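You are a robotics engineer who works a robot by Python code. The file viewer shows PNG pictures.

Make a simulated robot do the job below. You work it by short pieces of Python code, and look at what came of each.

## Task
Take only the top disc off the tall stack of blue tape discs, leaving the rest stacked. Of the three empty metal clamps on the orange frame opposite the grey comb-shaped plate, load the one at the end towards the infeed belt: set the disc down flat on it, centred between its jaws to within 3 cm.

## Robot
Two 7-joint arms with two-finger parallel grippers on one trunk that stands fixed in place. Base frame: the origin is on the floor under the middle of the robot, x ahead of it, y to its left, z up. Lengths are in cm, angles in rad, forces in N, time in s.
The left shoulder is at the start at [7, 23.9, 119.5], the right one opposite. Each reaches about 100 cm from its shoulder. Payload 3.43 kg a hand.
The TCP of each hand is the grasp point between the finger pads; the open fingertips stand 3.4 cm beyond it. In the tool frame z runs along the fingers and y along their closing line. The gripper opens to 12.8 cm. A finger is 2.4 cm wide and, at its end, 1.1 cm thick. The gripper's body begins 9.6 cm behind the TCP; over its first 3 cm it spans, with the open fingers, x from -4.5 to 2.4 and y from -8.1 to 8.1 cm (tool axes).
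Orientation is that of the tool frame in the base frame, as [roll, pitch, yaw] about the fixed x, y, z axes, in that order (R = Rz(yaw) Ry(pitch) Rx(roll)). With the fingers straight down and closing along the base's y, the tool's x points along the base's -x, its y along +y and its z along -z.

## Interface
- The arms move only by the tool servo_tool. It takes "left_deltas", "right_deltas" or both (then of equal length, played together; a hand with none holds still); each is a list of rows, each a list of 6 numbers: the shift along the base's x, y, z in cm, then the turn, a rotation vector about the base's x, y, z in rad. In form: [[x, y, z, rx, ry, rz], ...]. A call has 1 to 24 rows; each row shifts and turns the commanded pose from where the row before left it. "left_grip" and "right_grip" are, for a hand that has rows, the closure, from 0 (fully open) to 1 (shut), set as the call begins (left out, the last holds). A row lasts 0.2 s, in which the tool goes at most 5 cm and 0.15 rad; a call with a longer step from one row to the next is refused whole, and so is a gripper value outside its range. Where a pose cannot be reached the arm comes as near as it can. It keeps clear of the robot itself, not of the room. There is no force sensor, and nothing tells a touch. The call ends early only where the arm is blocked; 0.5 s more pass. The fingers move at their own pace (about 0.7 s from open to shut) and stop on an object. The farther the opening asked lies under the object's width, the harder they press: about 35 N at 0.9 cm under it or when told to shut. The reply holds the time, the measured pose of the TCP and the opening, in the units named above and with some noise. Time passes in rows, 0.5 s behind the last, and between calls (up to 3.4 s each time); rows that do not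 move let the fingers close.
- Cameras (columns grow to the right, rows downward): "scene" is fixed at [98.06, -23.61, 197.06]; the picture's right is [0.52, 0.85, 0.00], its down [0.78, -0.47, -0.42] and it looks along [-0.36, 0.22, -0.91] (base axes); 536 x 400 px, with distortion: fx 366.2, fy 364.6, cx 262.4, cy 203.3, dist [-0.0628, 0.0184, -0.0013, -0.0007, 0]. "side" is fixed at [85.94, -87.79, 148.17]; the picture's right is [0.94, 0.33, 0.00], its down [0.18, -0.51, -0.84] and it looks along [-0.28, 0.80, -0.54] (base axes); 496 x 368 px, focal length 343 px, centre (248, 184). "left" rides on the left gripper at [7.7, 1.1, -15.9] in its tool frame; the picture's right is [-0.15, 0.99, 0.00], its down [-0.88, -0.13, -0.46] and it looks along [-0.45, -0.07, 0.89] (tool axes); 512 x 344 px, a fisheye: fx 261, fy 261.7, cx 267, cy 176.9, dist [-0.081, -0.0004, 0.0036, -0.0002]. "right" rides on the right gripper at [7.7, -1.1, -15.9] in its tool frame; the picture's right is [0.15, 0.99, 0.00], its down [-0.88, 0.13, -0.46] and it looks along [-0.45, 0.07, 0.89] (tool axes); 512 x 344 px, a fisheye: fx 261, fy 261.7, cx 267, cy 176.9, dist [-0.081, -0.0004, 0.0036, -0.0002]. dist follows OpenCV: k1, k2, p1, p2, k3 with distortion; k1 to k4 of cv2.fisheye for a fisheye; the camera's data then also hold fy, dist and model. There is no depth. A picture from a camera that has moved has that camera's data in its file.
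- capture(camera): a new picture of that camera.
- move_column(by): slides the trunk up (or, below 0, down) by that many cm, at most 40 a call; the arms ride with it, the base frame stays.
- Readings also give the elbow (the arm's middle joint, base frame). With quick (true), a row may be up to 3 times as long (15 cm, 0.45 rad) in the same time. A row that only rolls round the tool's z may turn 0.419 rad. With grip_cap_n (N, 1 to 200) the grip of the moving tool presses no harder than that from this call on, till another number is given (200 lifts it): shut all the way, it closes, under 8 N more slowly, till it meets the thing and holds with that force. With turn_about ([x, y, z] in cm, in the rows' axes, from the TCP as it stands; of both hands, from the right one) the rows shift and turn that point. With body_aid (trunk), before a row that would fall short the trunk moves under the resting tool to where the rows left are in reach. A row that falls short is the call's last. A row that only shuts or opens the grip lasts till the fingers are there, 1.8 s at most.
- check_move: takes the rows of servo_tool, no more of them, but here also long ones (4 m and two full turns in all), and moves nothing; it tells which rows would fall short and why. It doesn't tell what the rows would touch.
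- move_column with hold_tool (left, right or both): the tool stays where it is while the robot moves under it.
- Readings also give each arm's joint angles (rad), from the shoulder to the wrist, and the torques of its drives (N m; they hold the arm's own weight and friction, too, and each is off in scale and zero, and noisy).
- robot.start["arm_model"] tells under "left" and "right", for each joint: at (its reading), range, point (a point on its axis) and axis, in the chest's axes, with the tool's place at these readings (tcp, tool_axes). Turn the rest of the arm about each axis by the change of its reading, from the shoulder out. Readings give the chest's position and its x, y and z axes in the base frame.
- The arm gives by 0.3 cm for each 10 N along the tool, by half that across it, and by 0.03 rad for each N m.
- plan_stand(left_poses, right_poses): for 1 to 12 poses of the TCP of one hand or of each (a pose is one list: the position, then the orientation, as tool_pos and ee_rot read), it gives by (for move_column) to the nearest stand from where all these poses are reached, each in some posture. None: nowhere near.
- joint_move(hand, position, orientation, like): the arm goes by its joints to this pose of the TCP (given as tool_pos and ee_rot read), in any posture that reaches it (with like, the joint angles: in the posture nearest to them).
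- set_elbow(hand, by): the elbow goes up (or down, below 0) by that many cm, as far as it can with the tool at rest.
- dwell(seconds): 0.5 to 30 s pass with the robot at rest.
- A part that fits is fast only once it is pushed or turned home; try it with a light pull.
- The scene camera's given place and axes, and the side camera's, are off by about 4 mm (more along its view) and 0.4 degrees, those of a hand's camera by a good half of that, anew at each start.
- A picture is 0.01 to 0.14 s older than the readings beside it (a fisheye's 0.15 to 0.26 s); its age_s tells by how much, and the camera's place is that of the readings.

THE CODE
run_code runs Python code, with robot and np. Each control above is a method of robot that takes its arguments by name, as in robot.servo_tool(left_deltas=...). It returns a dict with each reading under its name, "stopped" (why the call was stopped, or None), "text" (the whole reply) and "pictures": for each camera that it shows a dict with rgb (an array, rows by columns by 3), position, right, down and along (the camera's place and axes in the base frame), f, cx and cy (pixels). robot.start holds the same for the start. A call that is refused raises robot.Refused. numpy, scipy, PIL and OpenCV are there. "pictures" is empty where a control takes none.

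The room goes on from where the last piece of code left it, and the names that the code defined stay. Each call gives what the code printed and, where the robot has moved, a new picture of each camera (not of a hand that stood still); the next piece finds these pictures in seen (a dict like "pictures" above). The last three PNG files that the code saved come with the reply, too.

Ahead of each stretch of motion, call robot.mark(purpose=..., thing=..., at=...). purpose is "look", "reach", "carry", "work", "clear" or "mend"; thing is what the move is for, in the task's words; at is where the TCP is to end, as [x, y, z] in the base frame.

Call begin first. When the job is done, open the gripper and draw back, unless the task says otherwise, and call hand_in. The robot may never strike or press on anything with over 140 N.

Request:
begin()

```text
The code runs in /workdir/runs/start0.
time: 0.0
left_tool_pos: [69.27, 16.87, 125.3]
left_ee_rot: [3.141, -0.004, -3.139]
left_opening: 12.8
left_joint angles: [1.923, 0.37, -1.36, 1.101, -1.415, 2.012, -2.34]
left_joint torques: [29.18, -2.01, 7.79, -0.74, -0.13, -0.18, 0.12]
left_elbow: [45.37, 36.45, 134.12]
right_tool_pos: [53.29, -30.11, 119.57]
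right_ee_rot: [-3.141, -0.003, 3.141]
right_opening: 12.8
right_joint angles: [1.827, 0.876, -1.25, 1.847, 1.894, -2.011, 1.07]
right_joint torques: [20.28, -4.02, 8.9, -3.26, 0.03, -0.08, 0.0]
right_elbow: [35.67, -54.68, 128.01]
trunk travel left (down, up): [-67.5, 26.5]
chest position: [0.59, -0.18, 119.47]
chest axes: [[1.0, 0.0002, -0.0045], [-0.0002, 1.0, 0.0007], [0.0045, -0.0007, 1.0]]
at 0 s; pictures: scene, right, left, side
```

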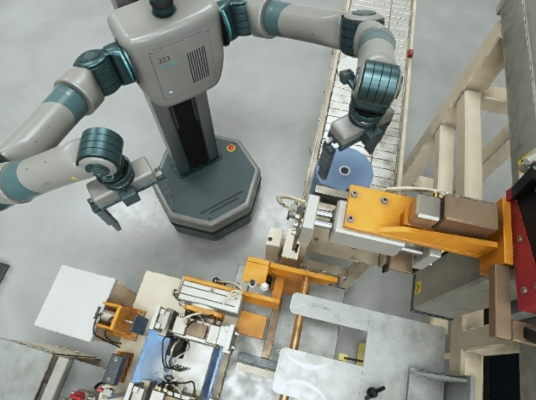

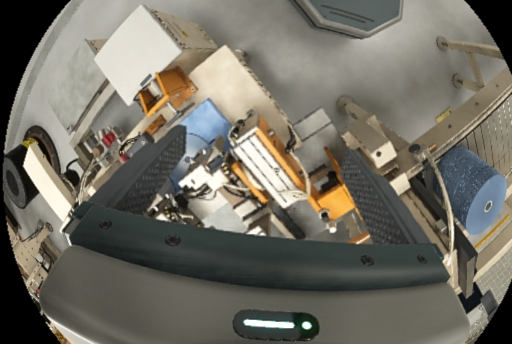

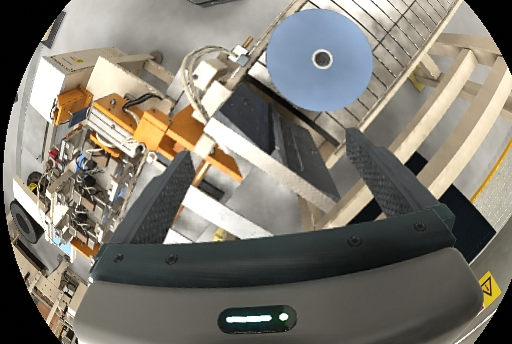

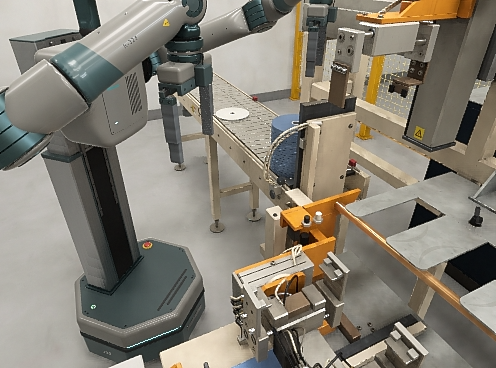

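```python
from PIL import Image
import cv2, json
S=robot.start
print(S.keys())
for k,v in S['pictures'].items():
    print(k,{a:b for a,b in v.items() if a!='rgb'})
print(S['arm_model'])
def up(p,name,s=3,box=None):
    im=Image.fromarray(p['rgb'] if isinstance(p,dict) else p)
    if box: im=im.crop(box)
    im=im.resize((int(im.width*s),int(im.height*s)),Image.BICUBIC); im.save(name)
up(S['pictures']['scene'],'scene.png'); up(S['pictures']['side'],'side.png'); up(S['pictures']['left'],'left.png')
```

```text
dict_keys(['stopped', 'text', 'time', 'left_tool_pos', 'left_ee_rot', 'left_opening', 'left_joint angles', 'left_joint torques', 'left_elbow', 'right_tool_pos', 'right_ee_rot', 'right_opening', 'right_joint angles', 'right_joint torques', 'right_elbow', 'trunk travel left (down, up)', 'chest position', 'chest axes', 'pictures', 'arm_model'])
scene {'position': array([ 98.06, -23.61, 197.06]), 'right': array([0.5197, 0.8543, 0.    ]), 'down': array([ 0.7763, -0.4722, -0.4175]), 'along': array([-0.3567,  0.217 , -0.9087]), 'f': 366.2, 'cx': 262.4, 'cy': 203.3, 'fy': 364.6, 'dist': array([-0.0628,  0.0184, -0.0013, -0.0007,  0.    ]), 'model': 'radial', 'age_s': 0.092}
right {'position': array([ 45.87, -31.26, 135.33]), 'right': array([-0.1467,  0.9892,  0.0013]), 'down': array([0.8811, 0.1301, 0.4548]), 'along': array([ 0.4497,  0.0679, -0.8905]), 'f': 261.0, 'cx': 267.0, 'cy': 176.9, 'fy': 261.7, 'dist': array([-0.081 , -0.0004,  0.0036, -0.0002]), 'model': 'fisheye', 'age_s': 0.203}
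left {'position': array([ 61.65,  18.03, 141.35]), 'right': array([0.1452, 0.9894, 0.001 ]), 'down': array([ 0.881 , -0.1297,  0.4549]), 'along': array([ 0.4503, -0.0652, -0.8905]), 'f': 261.0, 'cx': 267.0, 'cy': 176.9, 'fy': 261.7, 'dist': array([-0.081 , -0.0004,  0.0036, -0.0002]), 'model': 'fisheye', 'age_s': 0.231}
side {'position': array([ 85.94, -87.79, 148.17]), 'right': array([0.9425, 0.3342, 0.    ]), 'down': array([ 0.1791, -0.5051, -0.8442]), 'along': array([-0.2822,  0.7957, -0.536 ]), 'f': 343.0, 'cx': 248.0, 'cy': 184.0, 'age_s': 0.066}
{'left': {'at': [1.92265, 0.36949, -1.36014, 1.1006, -1.41529, 2.01184, -2.33996], 'range': [[-1.15192, 2.96706], [-0.40143, 2.56563], [-2.56563, 2.56563], [0.03491, 2.51327], [-2.86234, 2.86234], [-2.00713, 2.00713], [-3.00197, 3.00197]], 'point': [[6.47, 16.42, 0.05], [6.47, 24.03, 0.05], [17.7, 28.68, 4.22], [44.75, 36.54, 15.02], [53.65, 31.95, 20.14], [67.98, 17.09, 30.04], [68.03, 17.09, 24.54]], 'axis': [[0.0, -1.0, 0.0007], [-0.3488, 0.0007, 0.9372], [-0.8739, -0.3614, -0.325], [0.4119, -0.1956, -0.89], [-0.626, 0.649, -0.4323], [0.718, 0.6961, 0.0052], [-0.0079, 0.0007, 1.0]], 'slides': [False, False, False, False, False, False, False], 'tcp': [68.17, 17.08, 6.44], 'tool_axes': [[-1.0, -0.0008, -0.0079], [-0.0008, 1.0, -0.0007], [0.0079, -0.0007, -1.0]]}, 'right': {'at': [1.82719, 0.8765, -1.25, 1.84726, 1.89368, -2.01062, 1.07024], 'range': [[-1.15192, 2.96706], [-0.40143, 2.56563], [-2.56563, 2.56563], [0.03491, 2.51327], [-2.86234, 2.86234], [-2.00713, 2.00713], [-3.00197, 3.00197]], 'point': [[6.47, -16.24, 0.08], [6.47, -23.86, 0.08], [14.41, -33.73, 2.21], [34.98, -54.79, 8.78], [42.12, -48.11, 14.36], [51.98, -29.93, 24.16], [52.03, -29.93, 18.67]], 'axis': [[0.0, -1.0, 0.0007], [0.2579, -0.0007, -0.9662], [0.6182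, -0.7684, 0.1656], [-0.4789, -0.2011, 0.8545], [0.4309, 0.7942, 0.4285], [0.8773, -0.4799, 0.0074], [0.0079, -0.0009, -1.0]], 'slides': [False, False, False, False, False, False, False], 'tcp': [52.17, -29.95, 0.57], 'tool_axes': [[-1.0, 0.0, -0.0079], [0.0, 1.0, -0.0009], [0.0079, -0.0009, -1.0]]}}
at 0 s; pictures: scene.png, side.png, left.png
```

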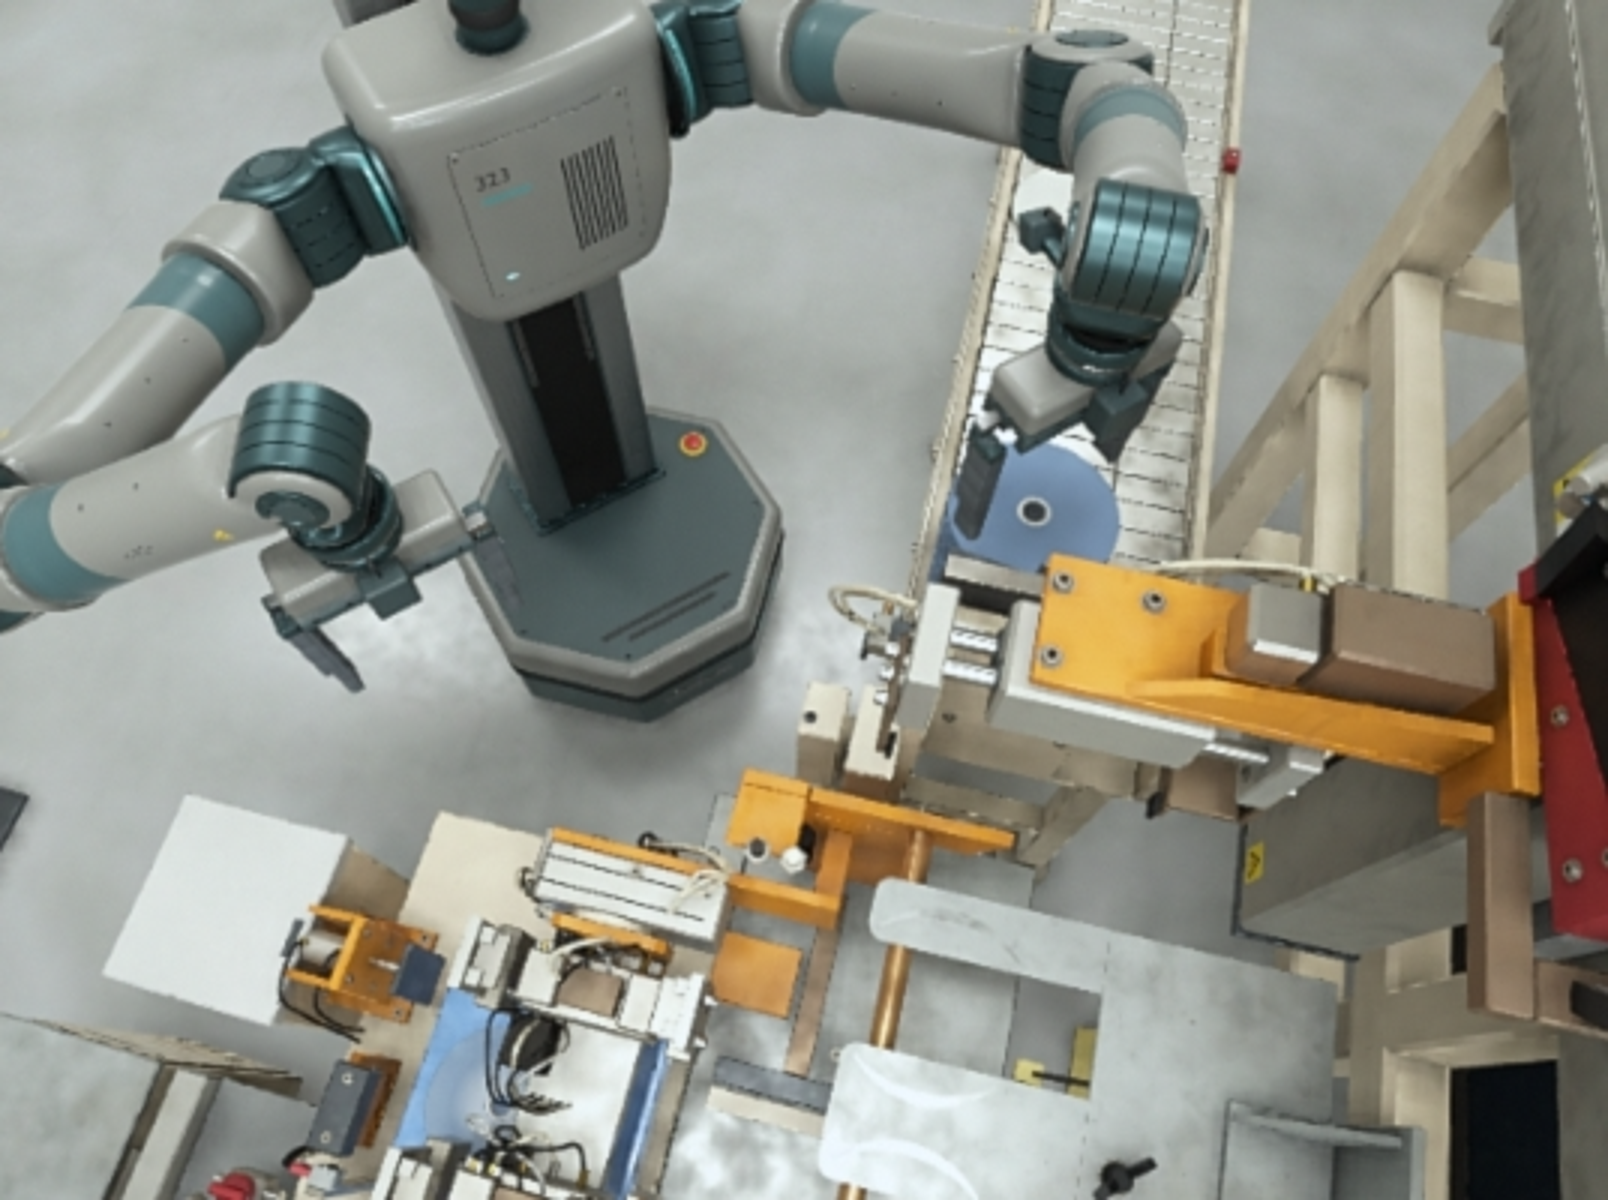

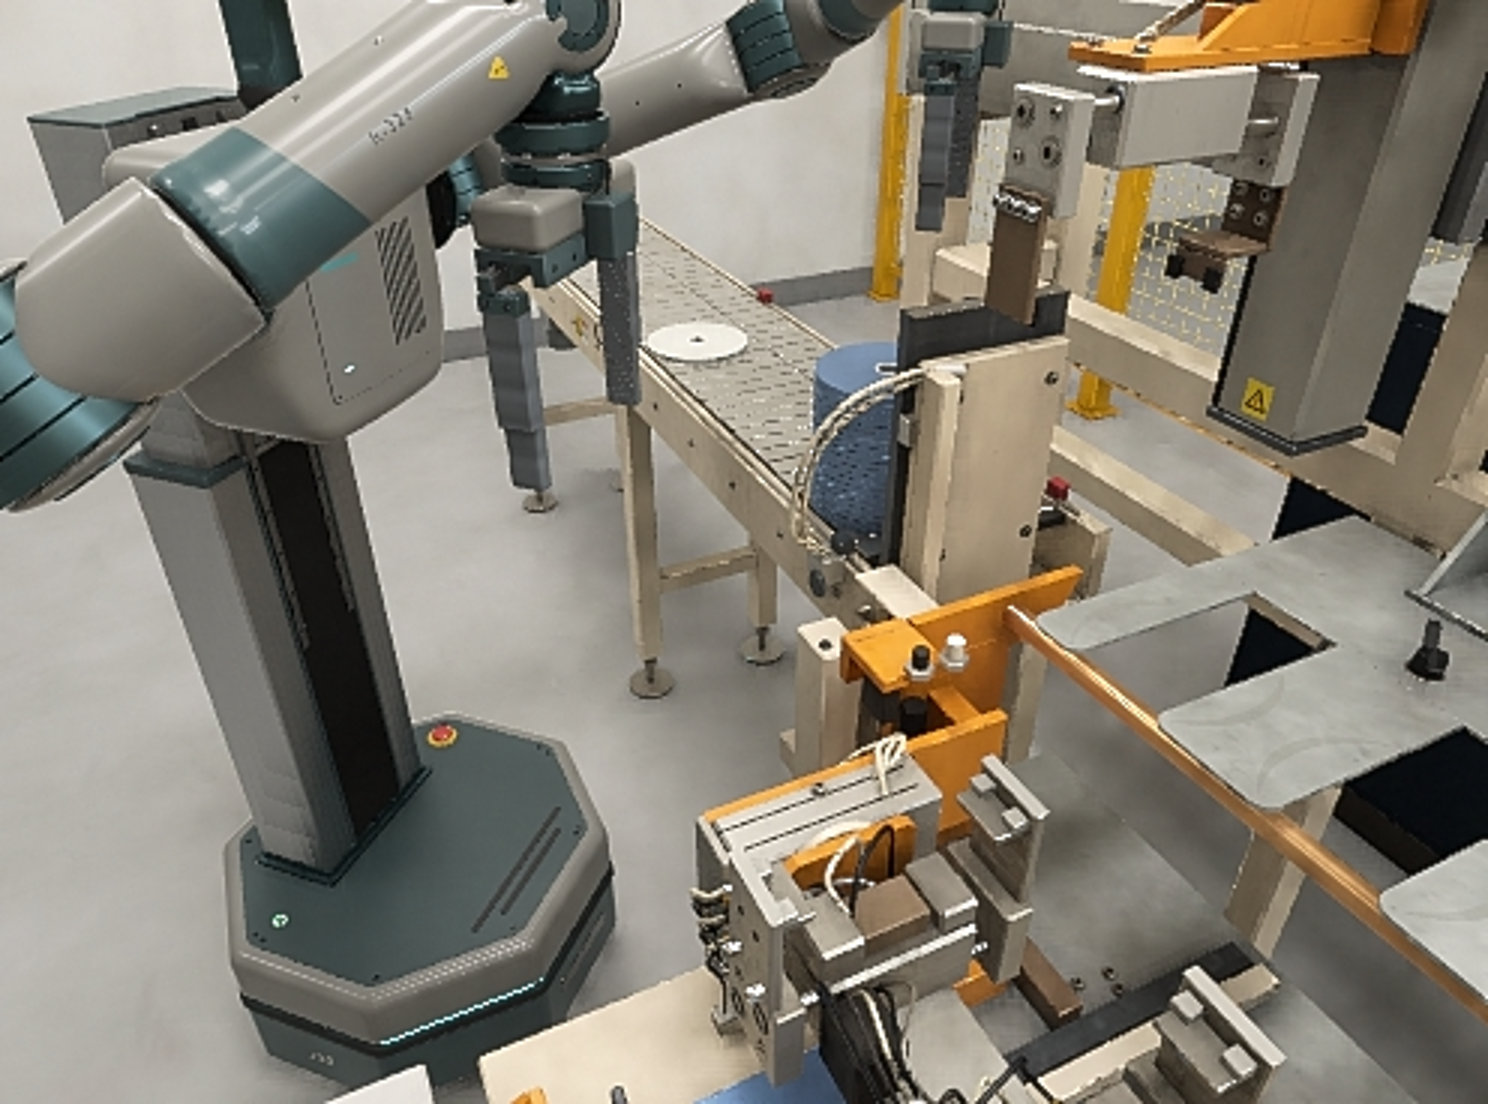

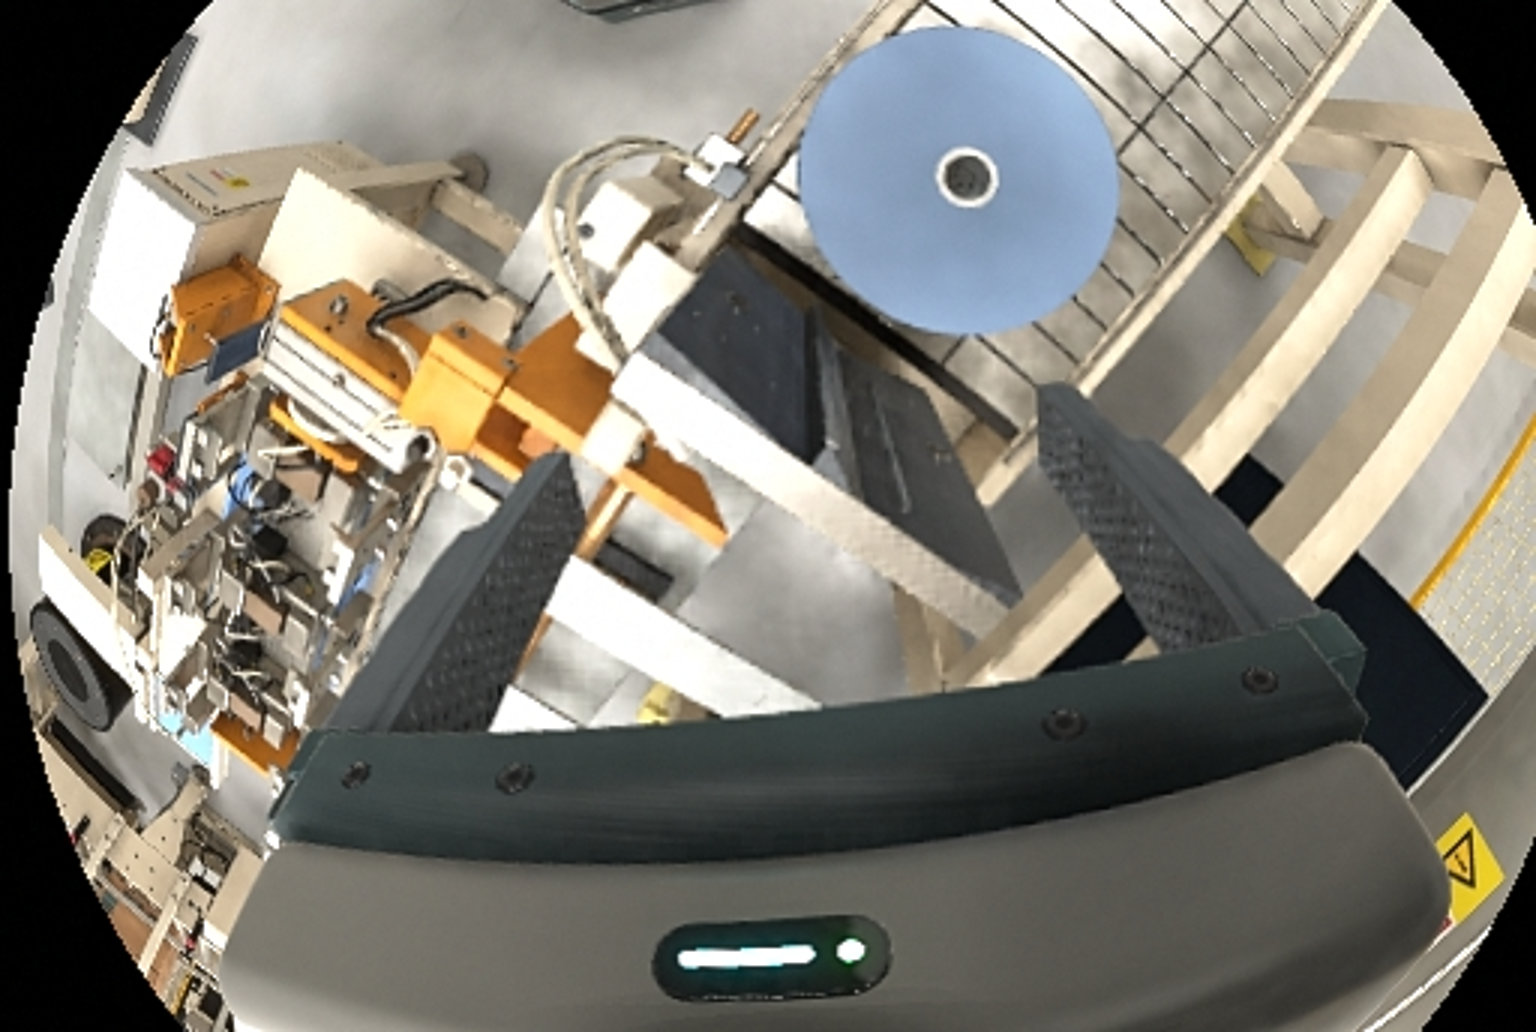

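```python
P0={}
for c in ['scene','side','left','right']:
    ims=[]
    for i in range(6):
        r=robot.capture(camera=c); p=r['pictures'][c]; ims.append(p['rgb'].astype(float))
    p=dict(p); p['rgb']=np.mean(ims,0).round().astype(np.uint8); P0[c]=p
    print(c,p['position'],p['along'])
print(r['text'])
up(P0['right'],'right.png',3)
up(P0['side'],'side_c.png',7,(215,225,400,368))
up(P0['scene'],'scene_c.png',7,(125,250,300,400))
```

```text
scene [ 98.06 -23.61 197.06] [-0.3567  0.217  -0.9087]
side [ 85.94 -87.79 148.17] [-0.2822  0.7957 -0.536 ]
left [ 61.65  18.03 141.35] [ 0.4503 -0.0652 -0.8905]
right [ 45.87 -31.26 135.33] [ 0.4497  0.0679 -0.8905]
taken
at 0 s; pictures: right.png, side_c.png, scene_c.png
```

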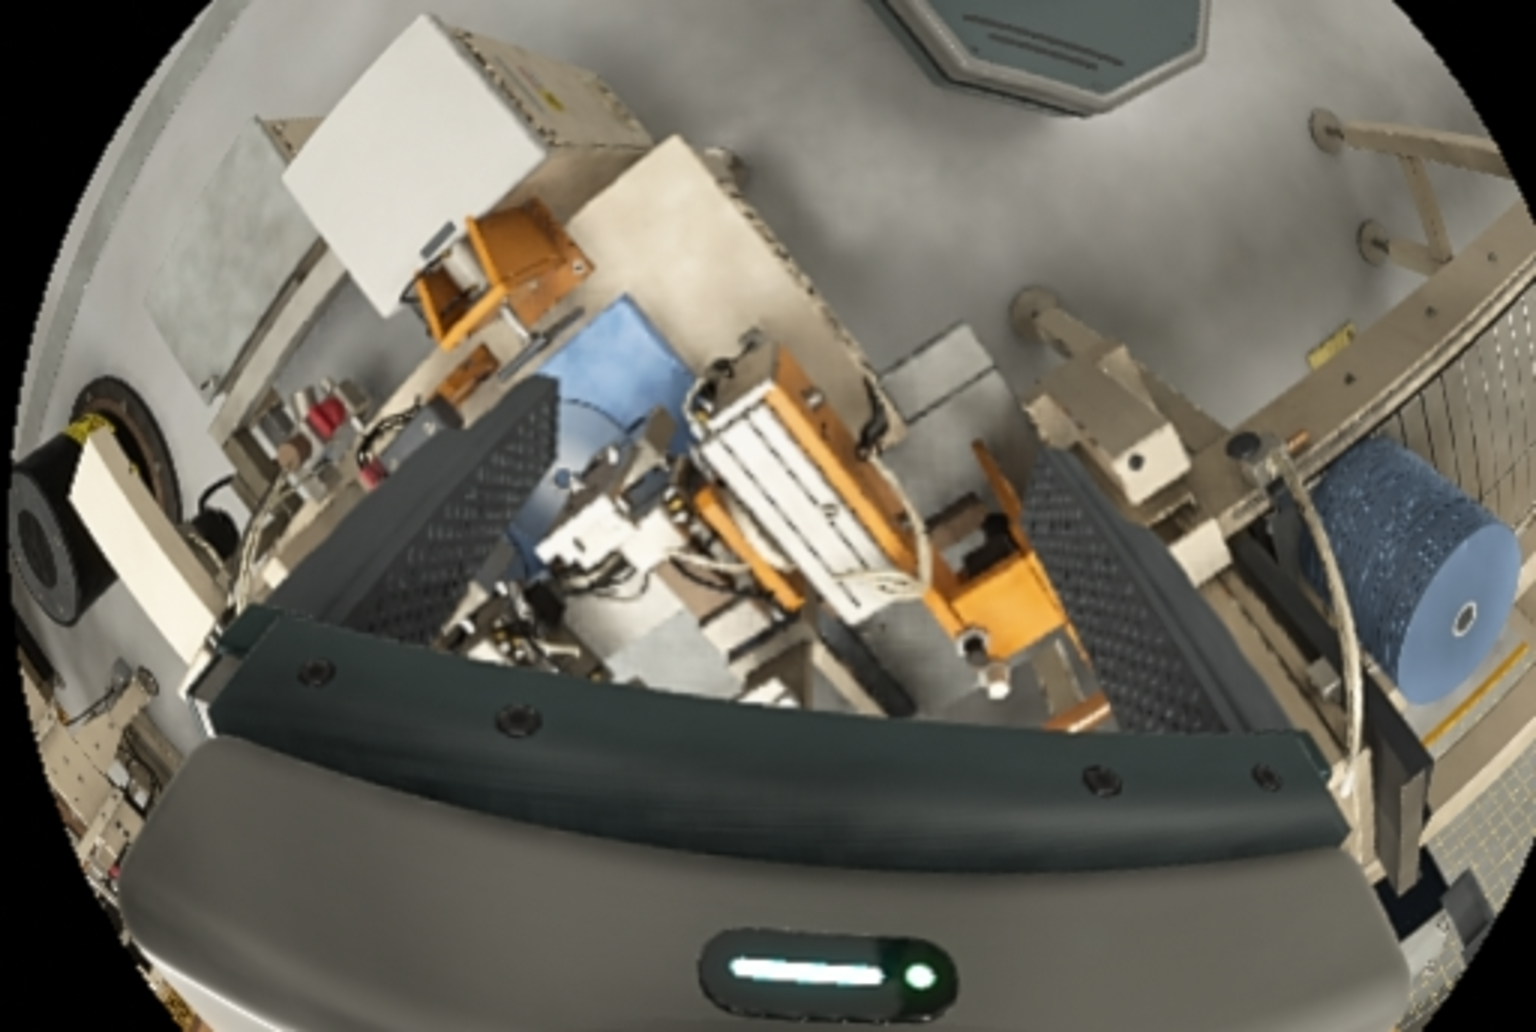

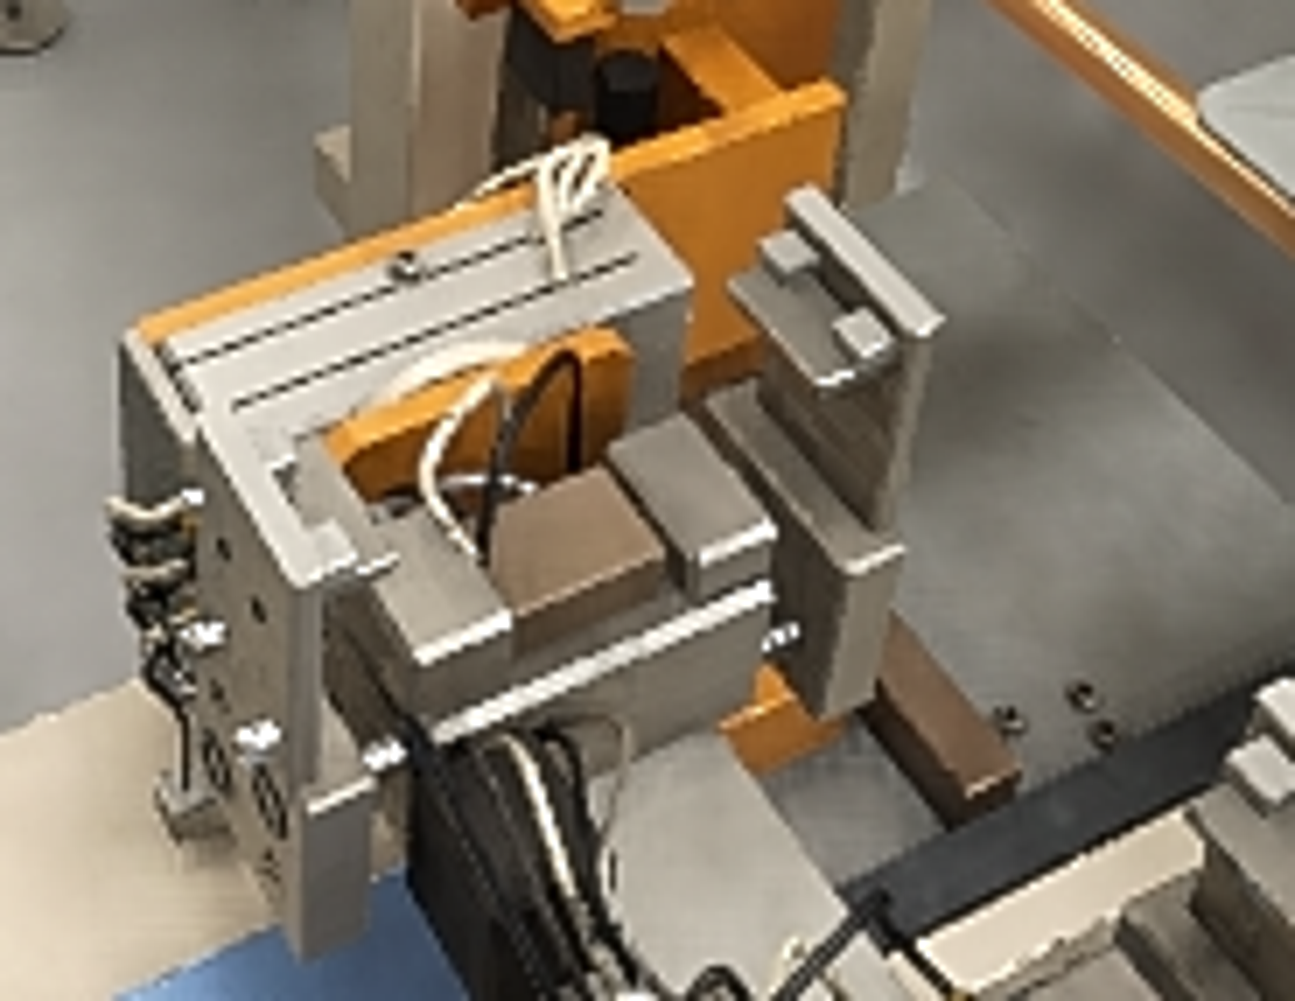

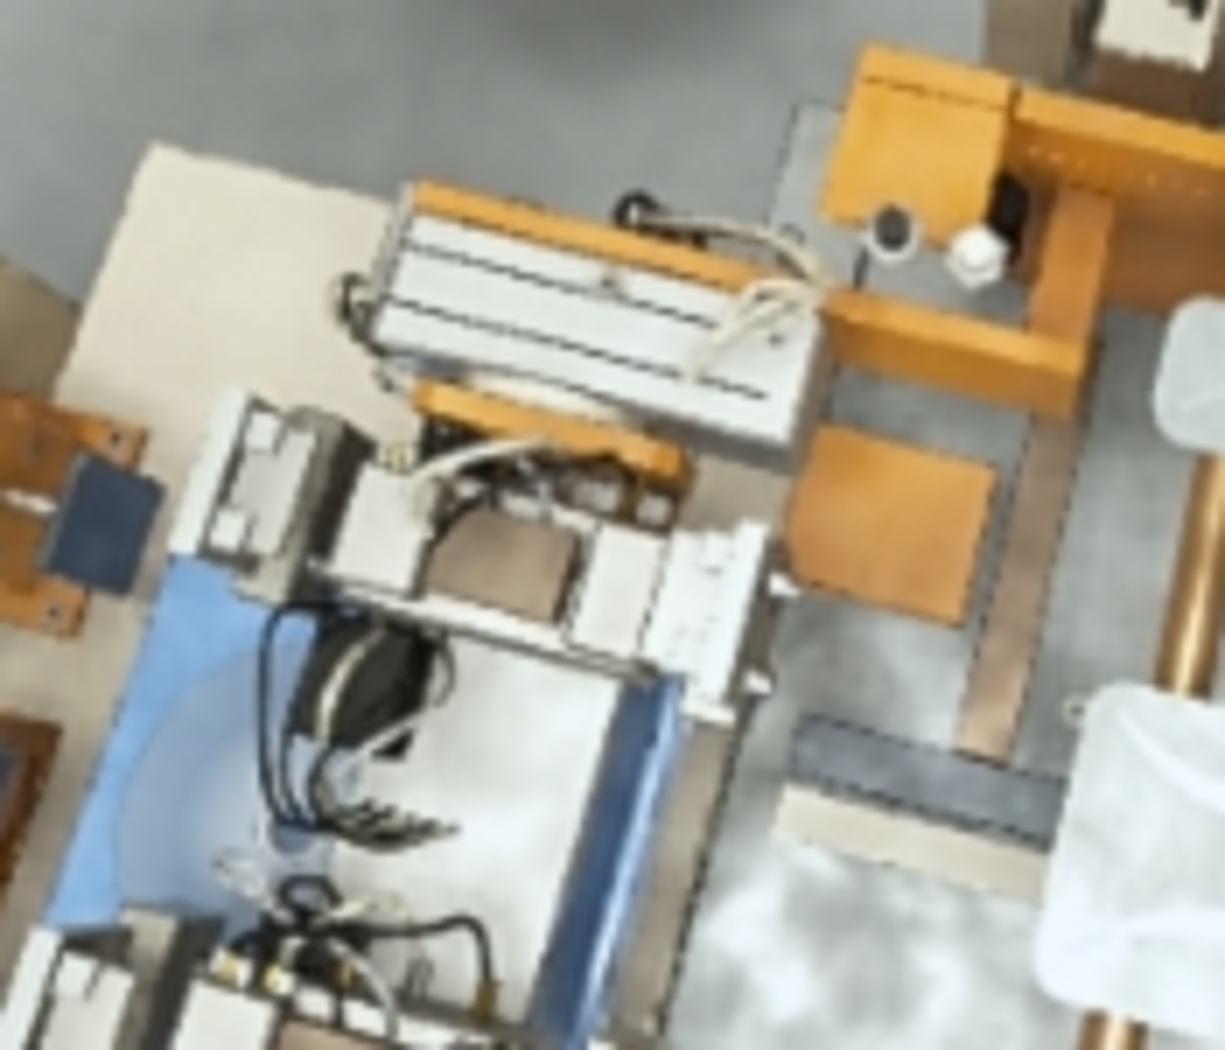

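```python
from scipy.spatial.transform import Rotation as Rot
from scipy.optimize import least_squares
def Rm(p): return np.array([p['right'],p['down'],p['along']],float)
def Kof(p): return np.array([[p['f'],0,p['cx']],[0,p.get('fy',p['f']),p['cy']],[0,0,1.]])
def proj(p,X):
    X=np.atleast_2d(np.array(X,float)); c=(X-p['position'])@Rm(p).T
    K=Kof(p); m=p.get('model')
    if m=='fisheye':
        r=np.hypot(c[:,0],c[:,1]); th=np.arctan2(r,c[:,2]); k=p['dist']
        td=th*(1+k[0]*th**2+k[1]*th**4+k[2]*th**6+k[3]*th**8)
        x=c[:,0]/np.maximum(r,1e-9)*td; y=c[:,1]/np.maximum(r,1e-9)*td
    else:
        x=c[:,0]/c[:,2]; y=c[:,1]/c[:,2]
        if m=='radial':
            k1,k2,p1,p2,k3=p['dist']; r2=x*x+y*y; q=1+k1*r2+k2*r2**2+k3*r2**3
            x,y=x*q+2*p1*x*y+p2*(r2+2*x*x), y*q+p1*(r2+2*y*y)+2*p2*x*y
    return np.stack([K[0,0]*x+K[0,2],K[1,1]*y+K[1,2]],1)
def ray(p,uv):
    uv=np.atleast_2d(np.array(uv,float)); K=Kof(p); m=p.get('model')
    x=(uv[:,0]-K[0,2])/K[0,0]; y=(uv[:,1]-K[1,2])/K[1,1]
    if m=='fisheye':
        td=np.hypot(x,y); th=td.copy(); k=p['dist']
        for i in range(40): th=td/(1+k[0]*th**2+k[1]*th**4+k[2]*th**6+k[3]*th**8)
        d=np.stack([x/np.maximum(td,1e-9)*np.sin(th),y/np.maximum(td,1e-9)*np.sin(th),np.cos(th)],1)
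    else:
        if m=='radial':
            u=cv2.undistortPoints(uv.reshape(-1,1,2),K,np.array(p['dist'],float)).reshape(-1,2); x,y=u[:,0],u[:,1]
        d=np.stack([x,y,np.ones_like(x)],1); d/=np.linalg.norm(d,axis=1)[:,None]
    return d@Rm(p)
def onz(p,uv,z):
    d=ray(p,uv); t=(z-p['position'][2])/d[:,2]; return p['position']+d*t[:,None]
def tri(obs):
    A=np.zeros((3,3)); b=np.zeros(3)
    for p,uv in obs:
        d=ray(p,uv)[0]; M=np.eye(3)-np.outer(d,d); A+=M; b+=M@p['position']
    X=np.linalg.solve(A,b)
    return X.round(2),[ (proj(p,X)[0]-uv).round(1).tolist() for p,uv in obs]
def U(x,y,s=3,o=(0,0)): return np.array([x/s-0.5+o[0],y/s-0.5+o[1]])
# stack centre
print(tri([(P0['scene'],U(1034,511)),(P0['left'],U(967,176)),(P0['right'],U(1464,619))]))
print(tri([(P0['scene'],U(1034,511)),(P0['left'],U(967,176))]))
X=tri([(P0['scene'],U(1034,511)),(P0['left'],U(967,176)),(P0['right'],U(1464,619))])[0]
for uv in [(800,176),(1119,176),(960,26),(960,336),(935,176),(999,176),(945,176),(990,176)]:
    q=onz(P0['left'],U(*uv),X[2])[0]; print(uv,q.round(1),np.linalg.norm(q-X).round(2))
up(P0['side'],'a.png',10,(250,85,350,200))
up(P0['right'],'b.png',10,(420,130,512,250))
up(P0['left'],'c.png',8,(250,0,390,130))
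```

```text
(array([ 63.26,  26.56, 100.57]), [[-0.3, -0.7], [0.4, 1.7], [-0.1, -0.5]])
(array([63.1 , 26.84, 99.65]), [[-0.5, 0.0], [0.8, 0.5]])
(800, 176) [ 62.1  17.9 100.6] 8.76
(1119, 176) [ 63.2  35.3 100.6] 8.78
(960, 26) [ 54.3  27.4 100.6] 8.98
(960, 336) [ 71.8  25.2 100.6] 8.63
(935, 176) [ 62.9  24.8 100.6] 1.79
(999, 176) [ 63.1  28.3 100.6] 1.73
(945, 176) [ 62.9  25.3 100.6] 1.26
(990, 176) [ 63.   27.8 100.6] 1.24
at 0 s; pictures: a.png, b.png, c.png
```

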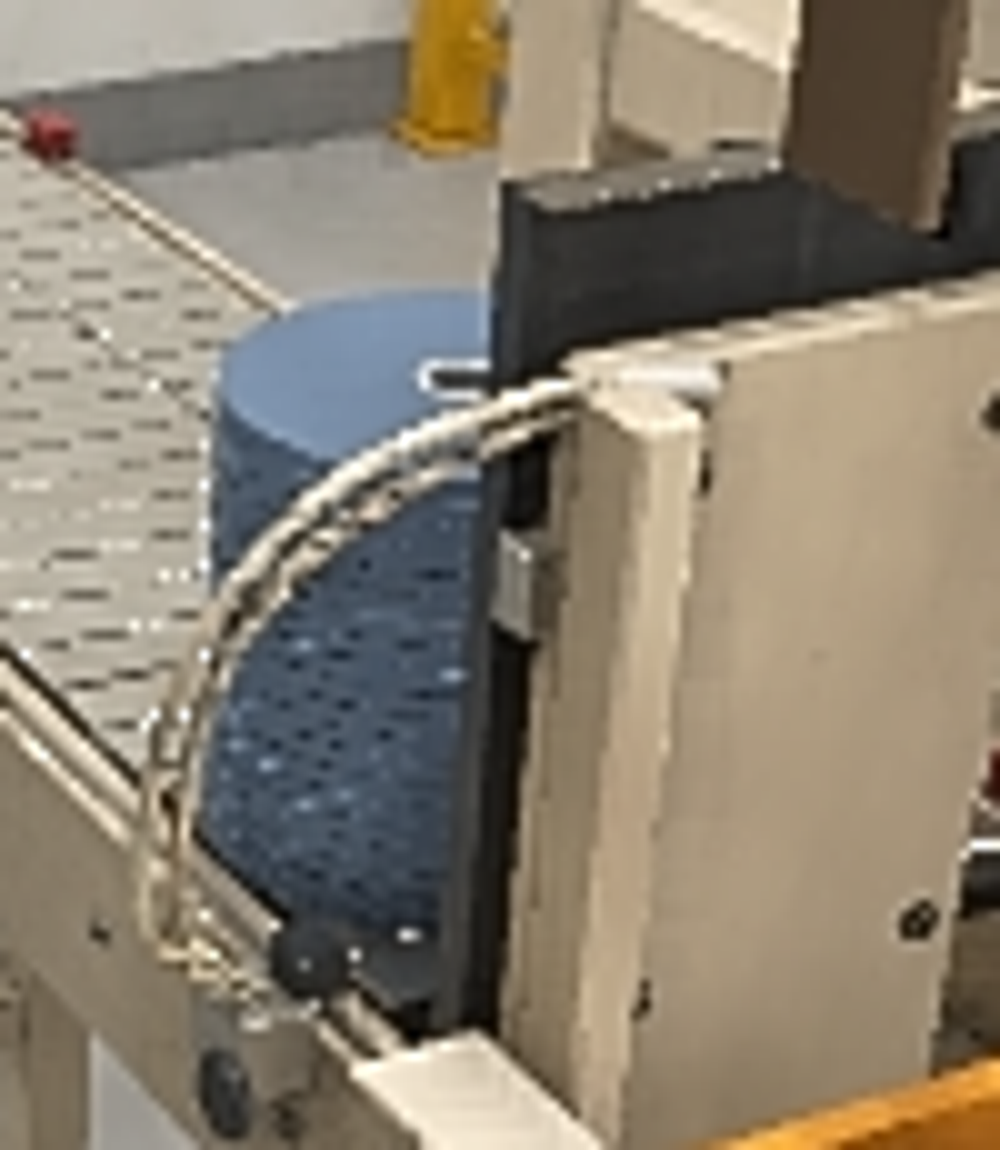

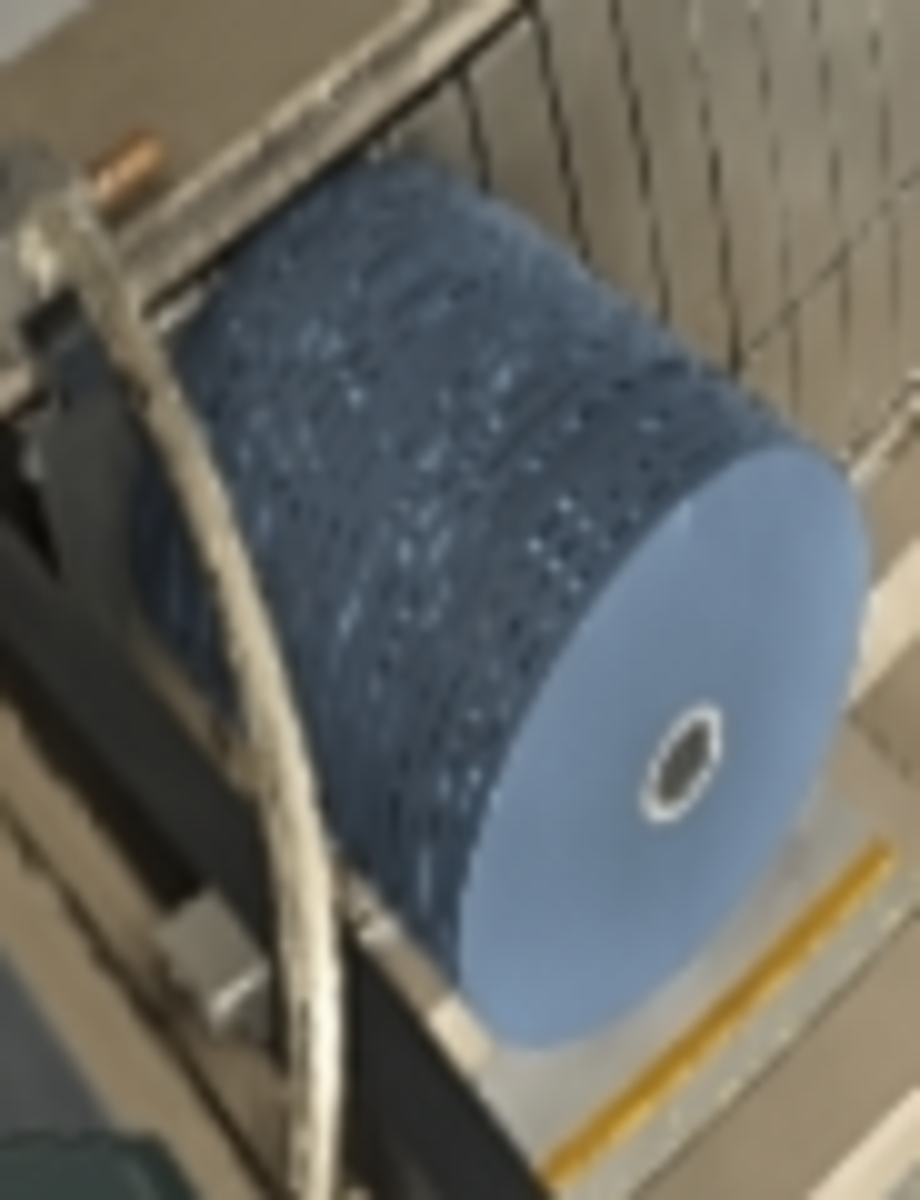

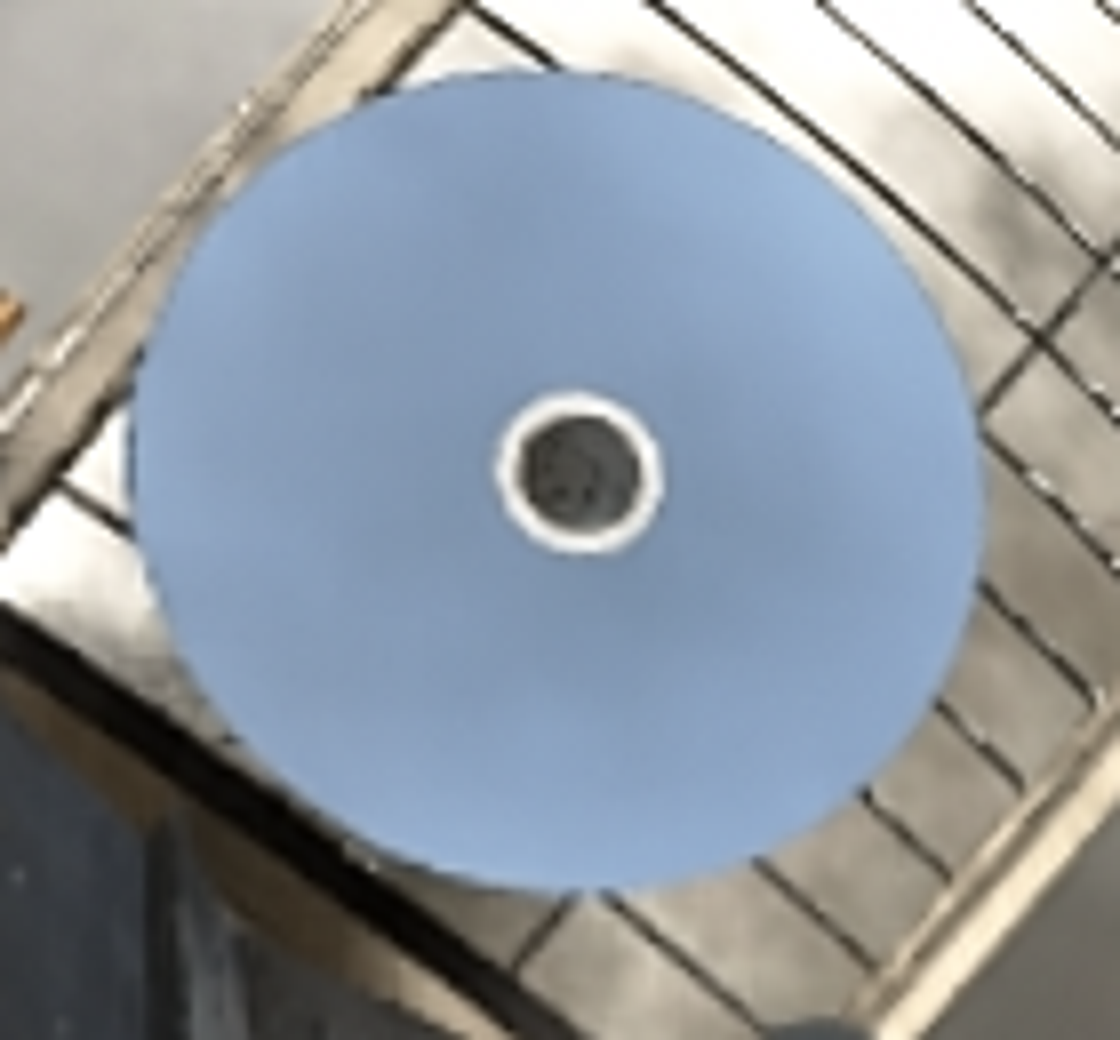

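```python
sd=lambda x,y:(P0['side'],U(x,y,7,(215,225)))
sc=lambda x,y:(P0['scene'],U(x,y,7,(125,250)))
pts={
'jawR top far(inner)':[sd(785,200),sc(742,522)],
'jawR top far(outer)':[sd(808,185),sc(768,525)],
'jawR top near(outer)':[sd(945,320),sc(722,700)],
'jawL top near outer':[sd(300,588),sc(168,553)],
'jawL top far outer':[sd(200,425),sc(222,390)],
'ledgeR far inner':[sd(728,285),sc(672,535)],
'ledgeR near inner':[sd(818,385),sc(640,662)],
'ledgeL near inner':[sd(397,558),sc(275,560)],
'ledgeL far inner':[sd(318,437),sc(318,432)],
'brown near right':[sd(665,557),sc(553,622)],
'brown far right':[sd(597,465),sc(577,532)],
'blockL near left':[sd(418,660),sc(328,570)],
'blockL near right':[sd(510,612),sc(410,592)],
'blockR near left':[sd(697,560),sc(570,640)],
'orange small top R':[sd(615,328),sc(682,452)],
'orange small top L':[sd(325,432),sc(420,382)],
'cyl near right':[sd(692,283),sc(790,445)],
'orange big L':[sd(133,322),sc(415,182)],
'orange big R':[sd(843,97),sc(1085,368)],
'hose top':[sd(580,145),sc(790,290)],
'black hose top':[sd(565,352),sc(490,500)],
}
for k,v in pts.items(): print(k,*tri(v))
up(P0['side'],'a.png',12,(195,95,275,135))
up(P0['left'],'b.png',8,(310,110,440,230))
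up(P0['side'],'c.png',8,(145,70,230,175))
```

```text
jawR top far(inner) [ 83.53 -25.19  90.79] [[0.1, 0.1], [-0.0, -0.1]]
jawR top far(outer) [ 84.18 -24.36  90.94] [[0.1, 0.1], [-0.0, -0.2]]
jawR top near(outer) [ 89.09 -29.16  91.02] [[-0.2, -0.0], [0.1, 0.1]]
jawL top near outer [ 72.87 -45.45  90.77] [[-0.1, -0.0], [0.1, 0.0]]
jawL top far outer [ 68.13 -40.85  90.75] [[-0.2, -0.0], [0.1, 0.1]]
ledgeR far inner [ 82.27 -27.89  88.97] [[0.1, 0.1], [-0.0, -0.1]]
ledgeR near inner [ 85.82 -31.34  89.02] [[0.5, 0.3], [-0.1, -0.5]]
ledgeL near inner [ 74.88 -42.18  88.98] [[0.0, 0.1], [0.0, -0.1]]
ledgeL far inner [ 71.18 -38.47  88.79] [[-0.2, -0.0], [0.1, 0.1]]
brown near right [ 81.93 -34.21  82.53] [[-0.1, -0.0], [0.1, 0.0]]
brown far right [ 79.14 -31.56  82.89] [[0.2, 0.2], [-0.0, -0.2]]
blockL near left [ 75.39 -41.36  83.48] [[-0.6, -0.2], [0.2, 0.4]]
blockL near right [ 77.82 -38.75  83.52] [[0.1, 0.1], [0.0, -0.1]]
blockR near left [ 82.94 -33.94  82.48] [[-0.1, -0.0], [0.1, 0.0]]
orange small top R [ 78.59 -26.06  83.73] [[0.5, 0.3], [-0.1, -0.4]]
orange small top L [ 70.29 -34.36  84.16] [[0.2, 0.1], [-0.0, -0.2]]
cyl near right [ 80.64 -21.93  82.72] [[0.2, 0.2], [-0.1, -0.3]]
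orange big L [ 61.8  -30.68  82.75] [[0.1, 0.1], [-0.0, -0.2]]
orange big R [84.49 -9.18 82.36] [[0.0, 0.1], [0.0, -0.1]]
hose top [ 75.39 -18.69  85.2 ] [[-0.2, 0.0], [0.1, 0.1]]
black hose top [ 77.67 -33.51  89.98] [[-0.9, -0.4], [0.4, 0.7]]
at 0 s; pictures: a.png, b.png, c.png
```

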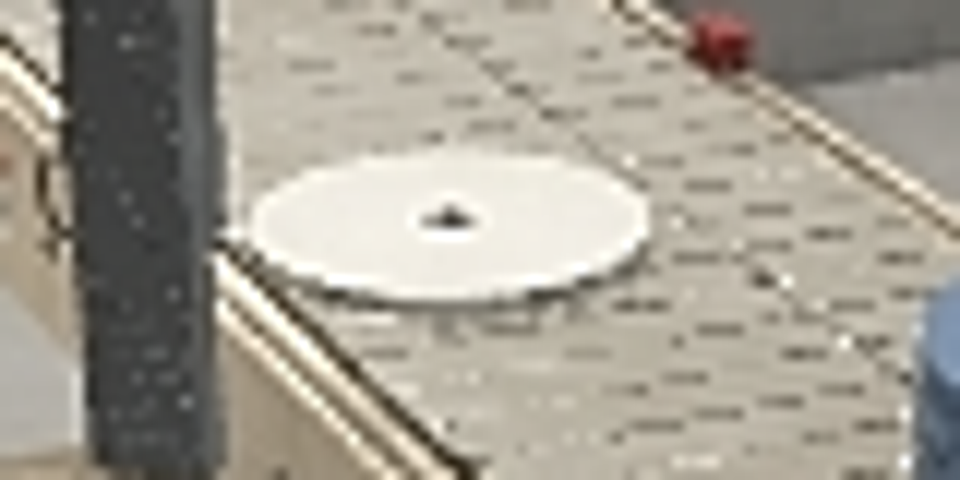

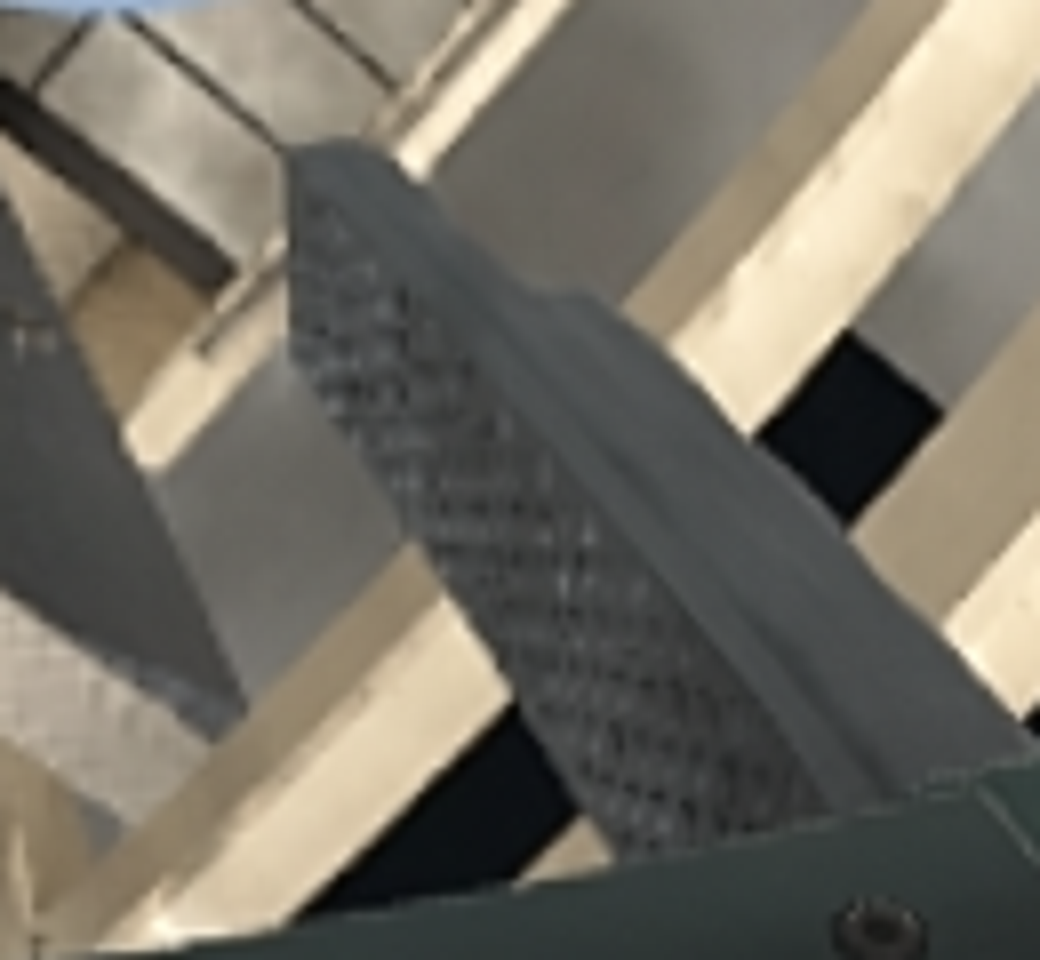

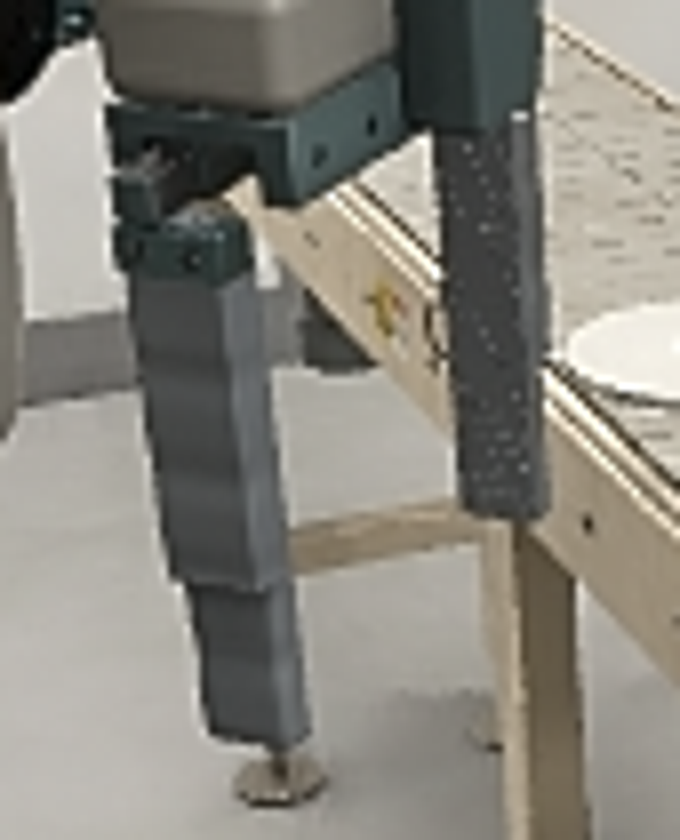

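```python
up(P0['scene'],'a.png',7,(265,130,440,285))
up(P0['side'],'b.png',6,(255,0,460,205))
up(P0['left'],'c.png',6,(170,25,380,235))
```

```text
at 0 s; pictures: a.png, b.png, c.png
```

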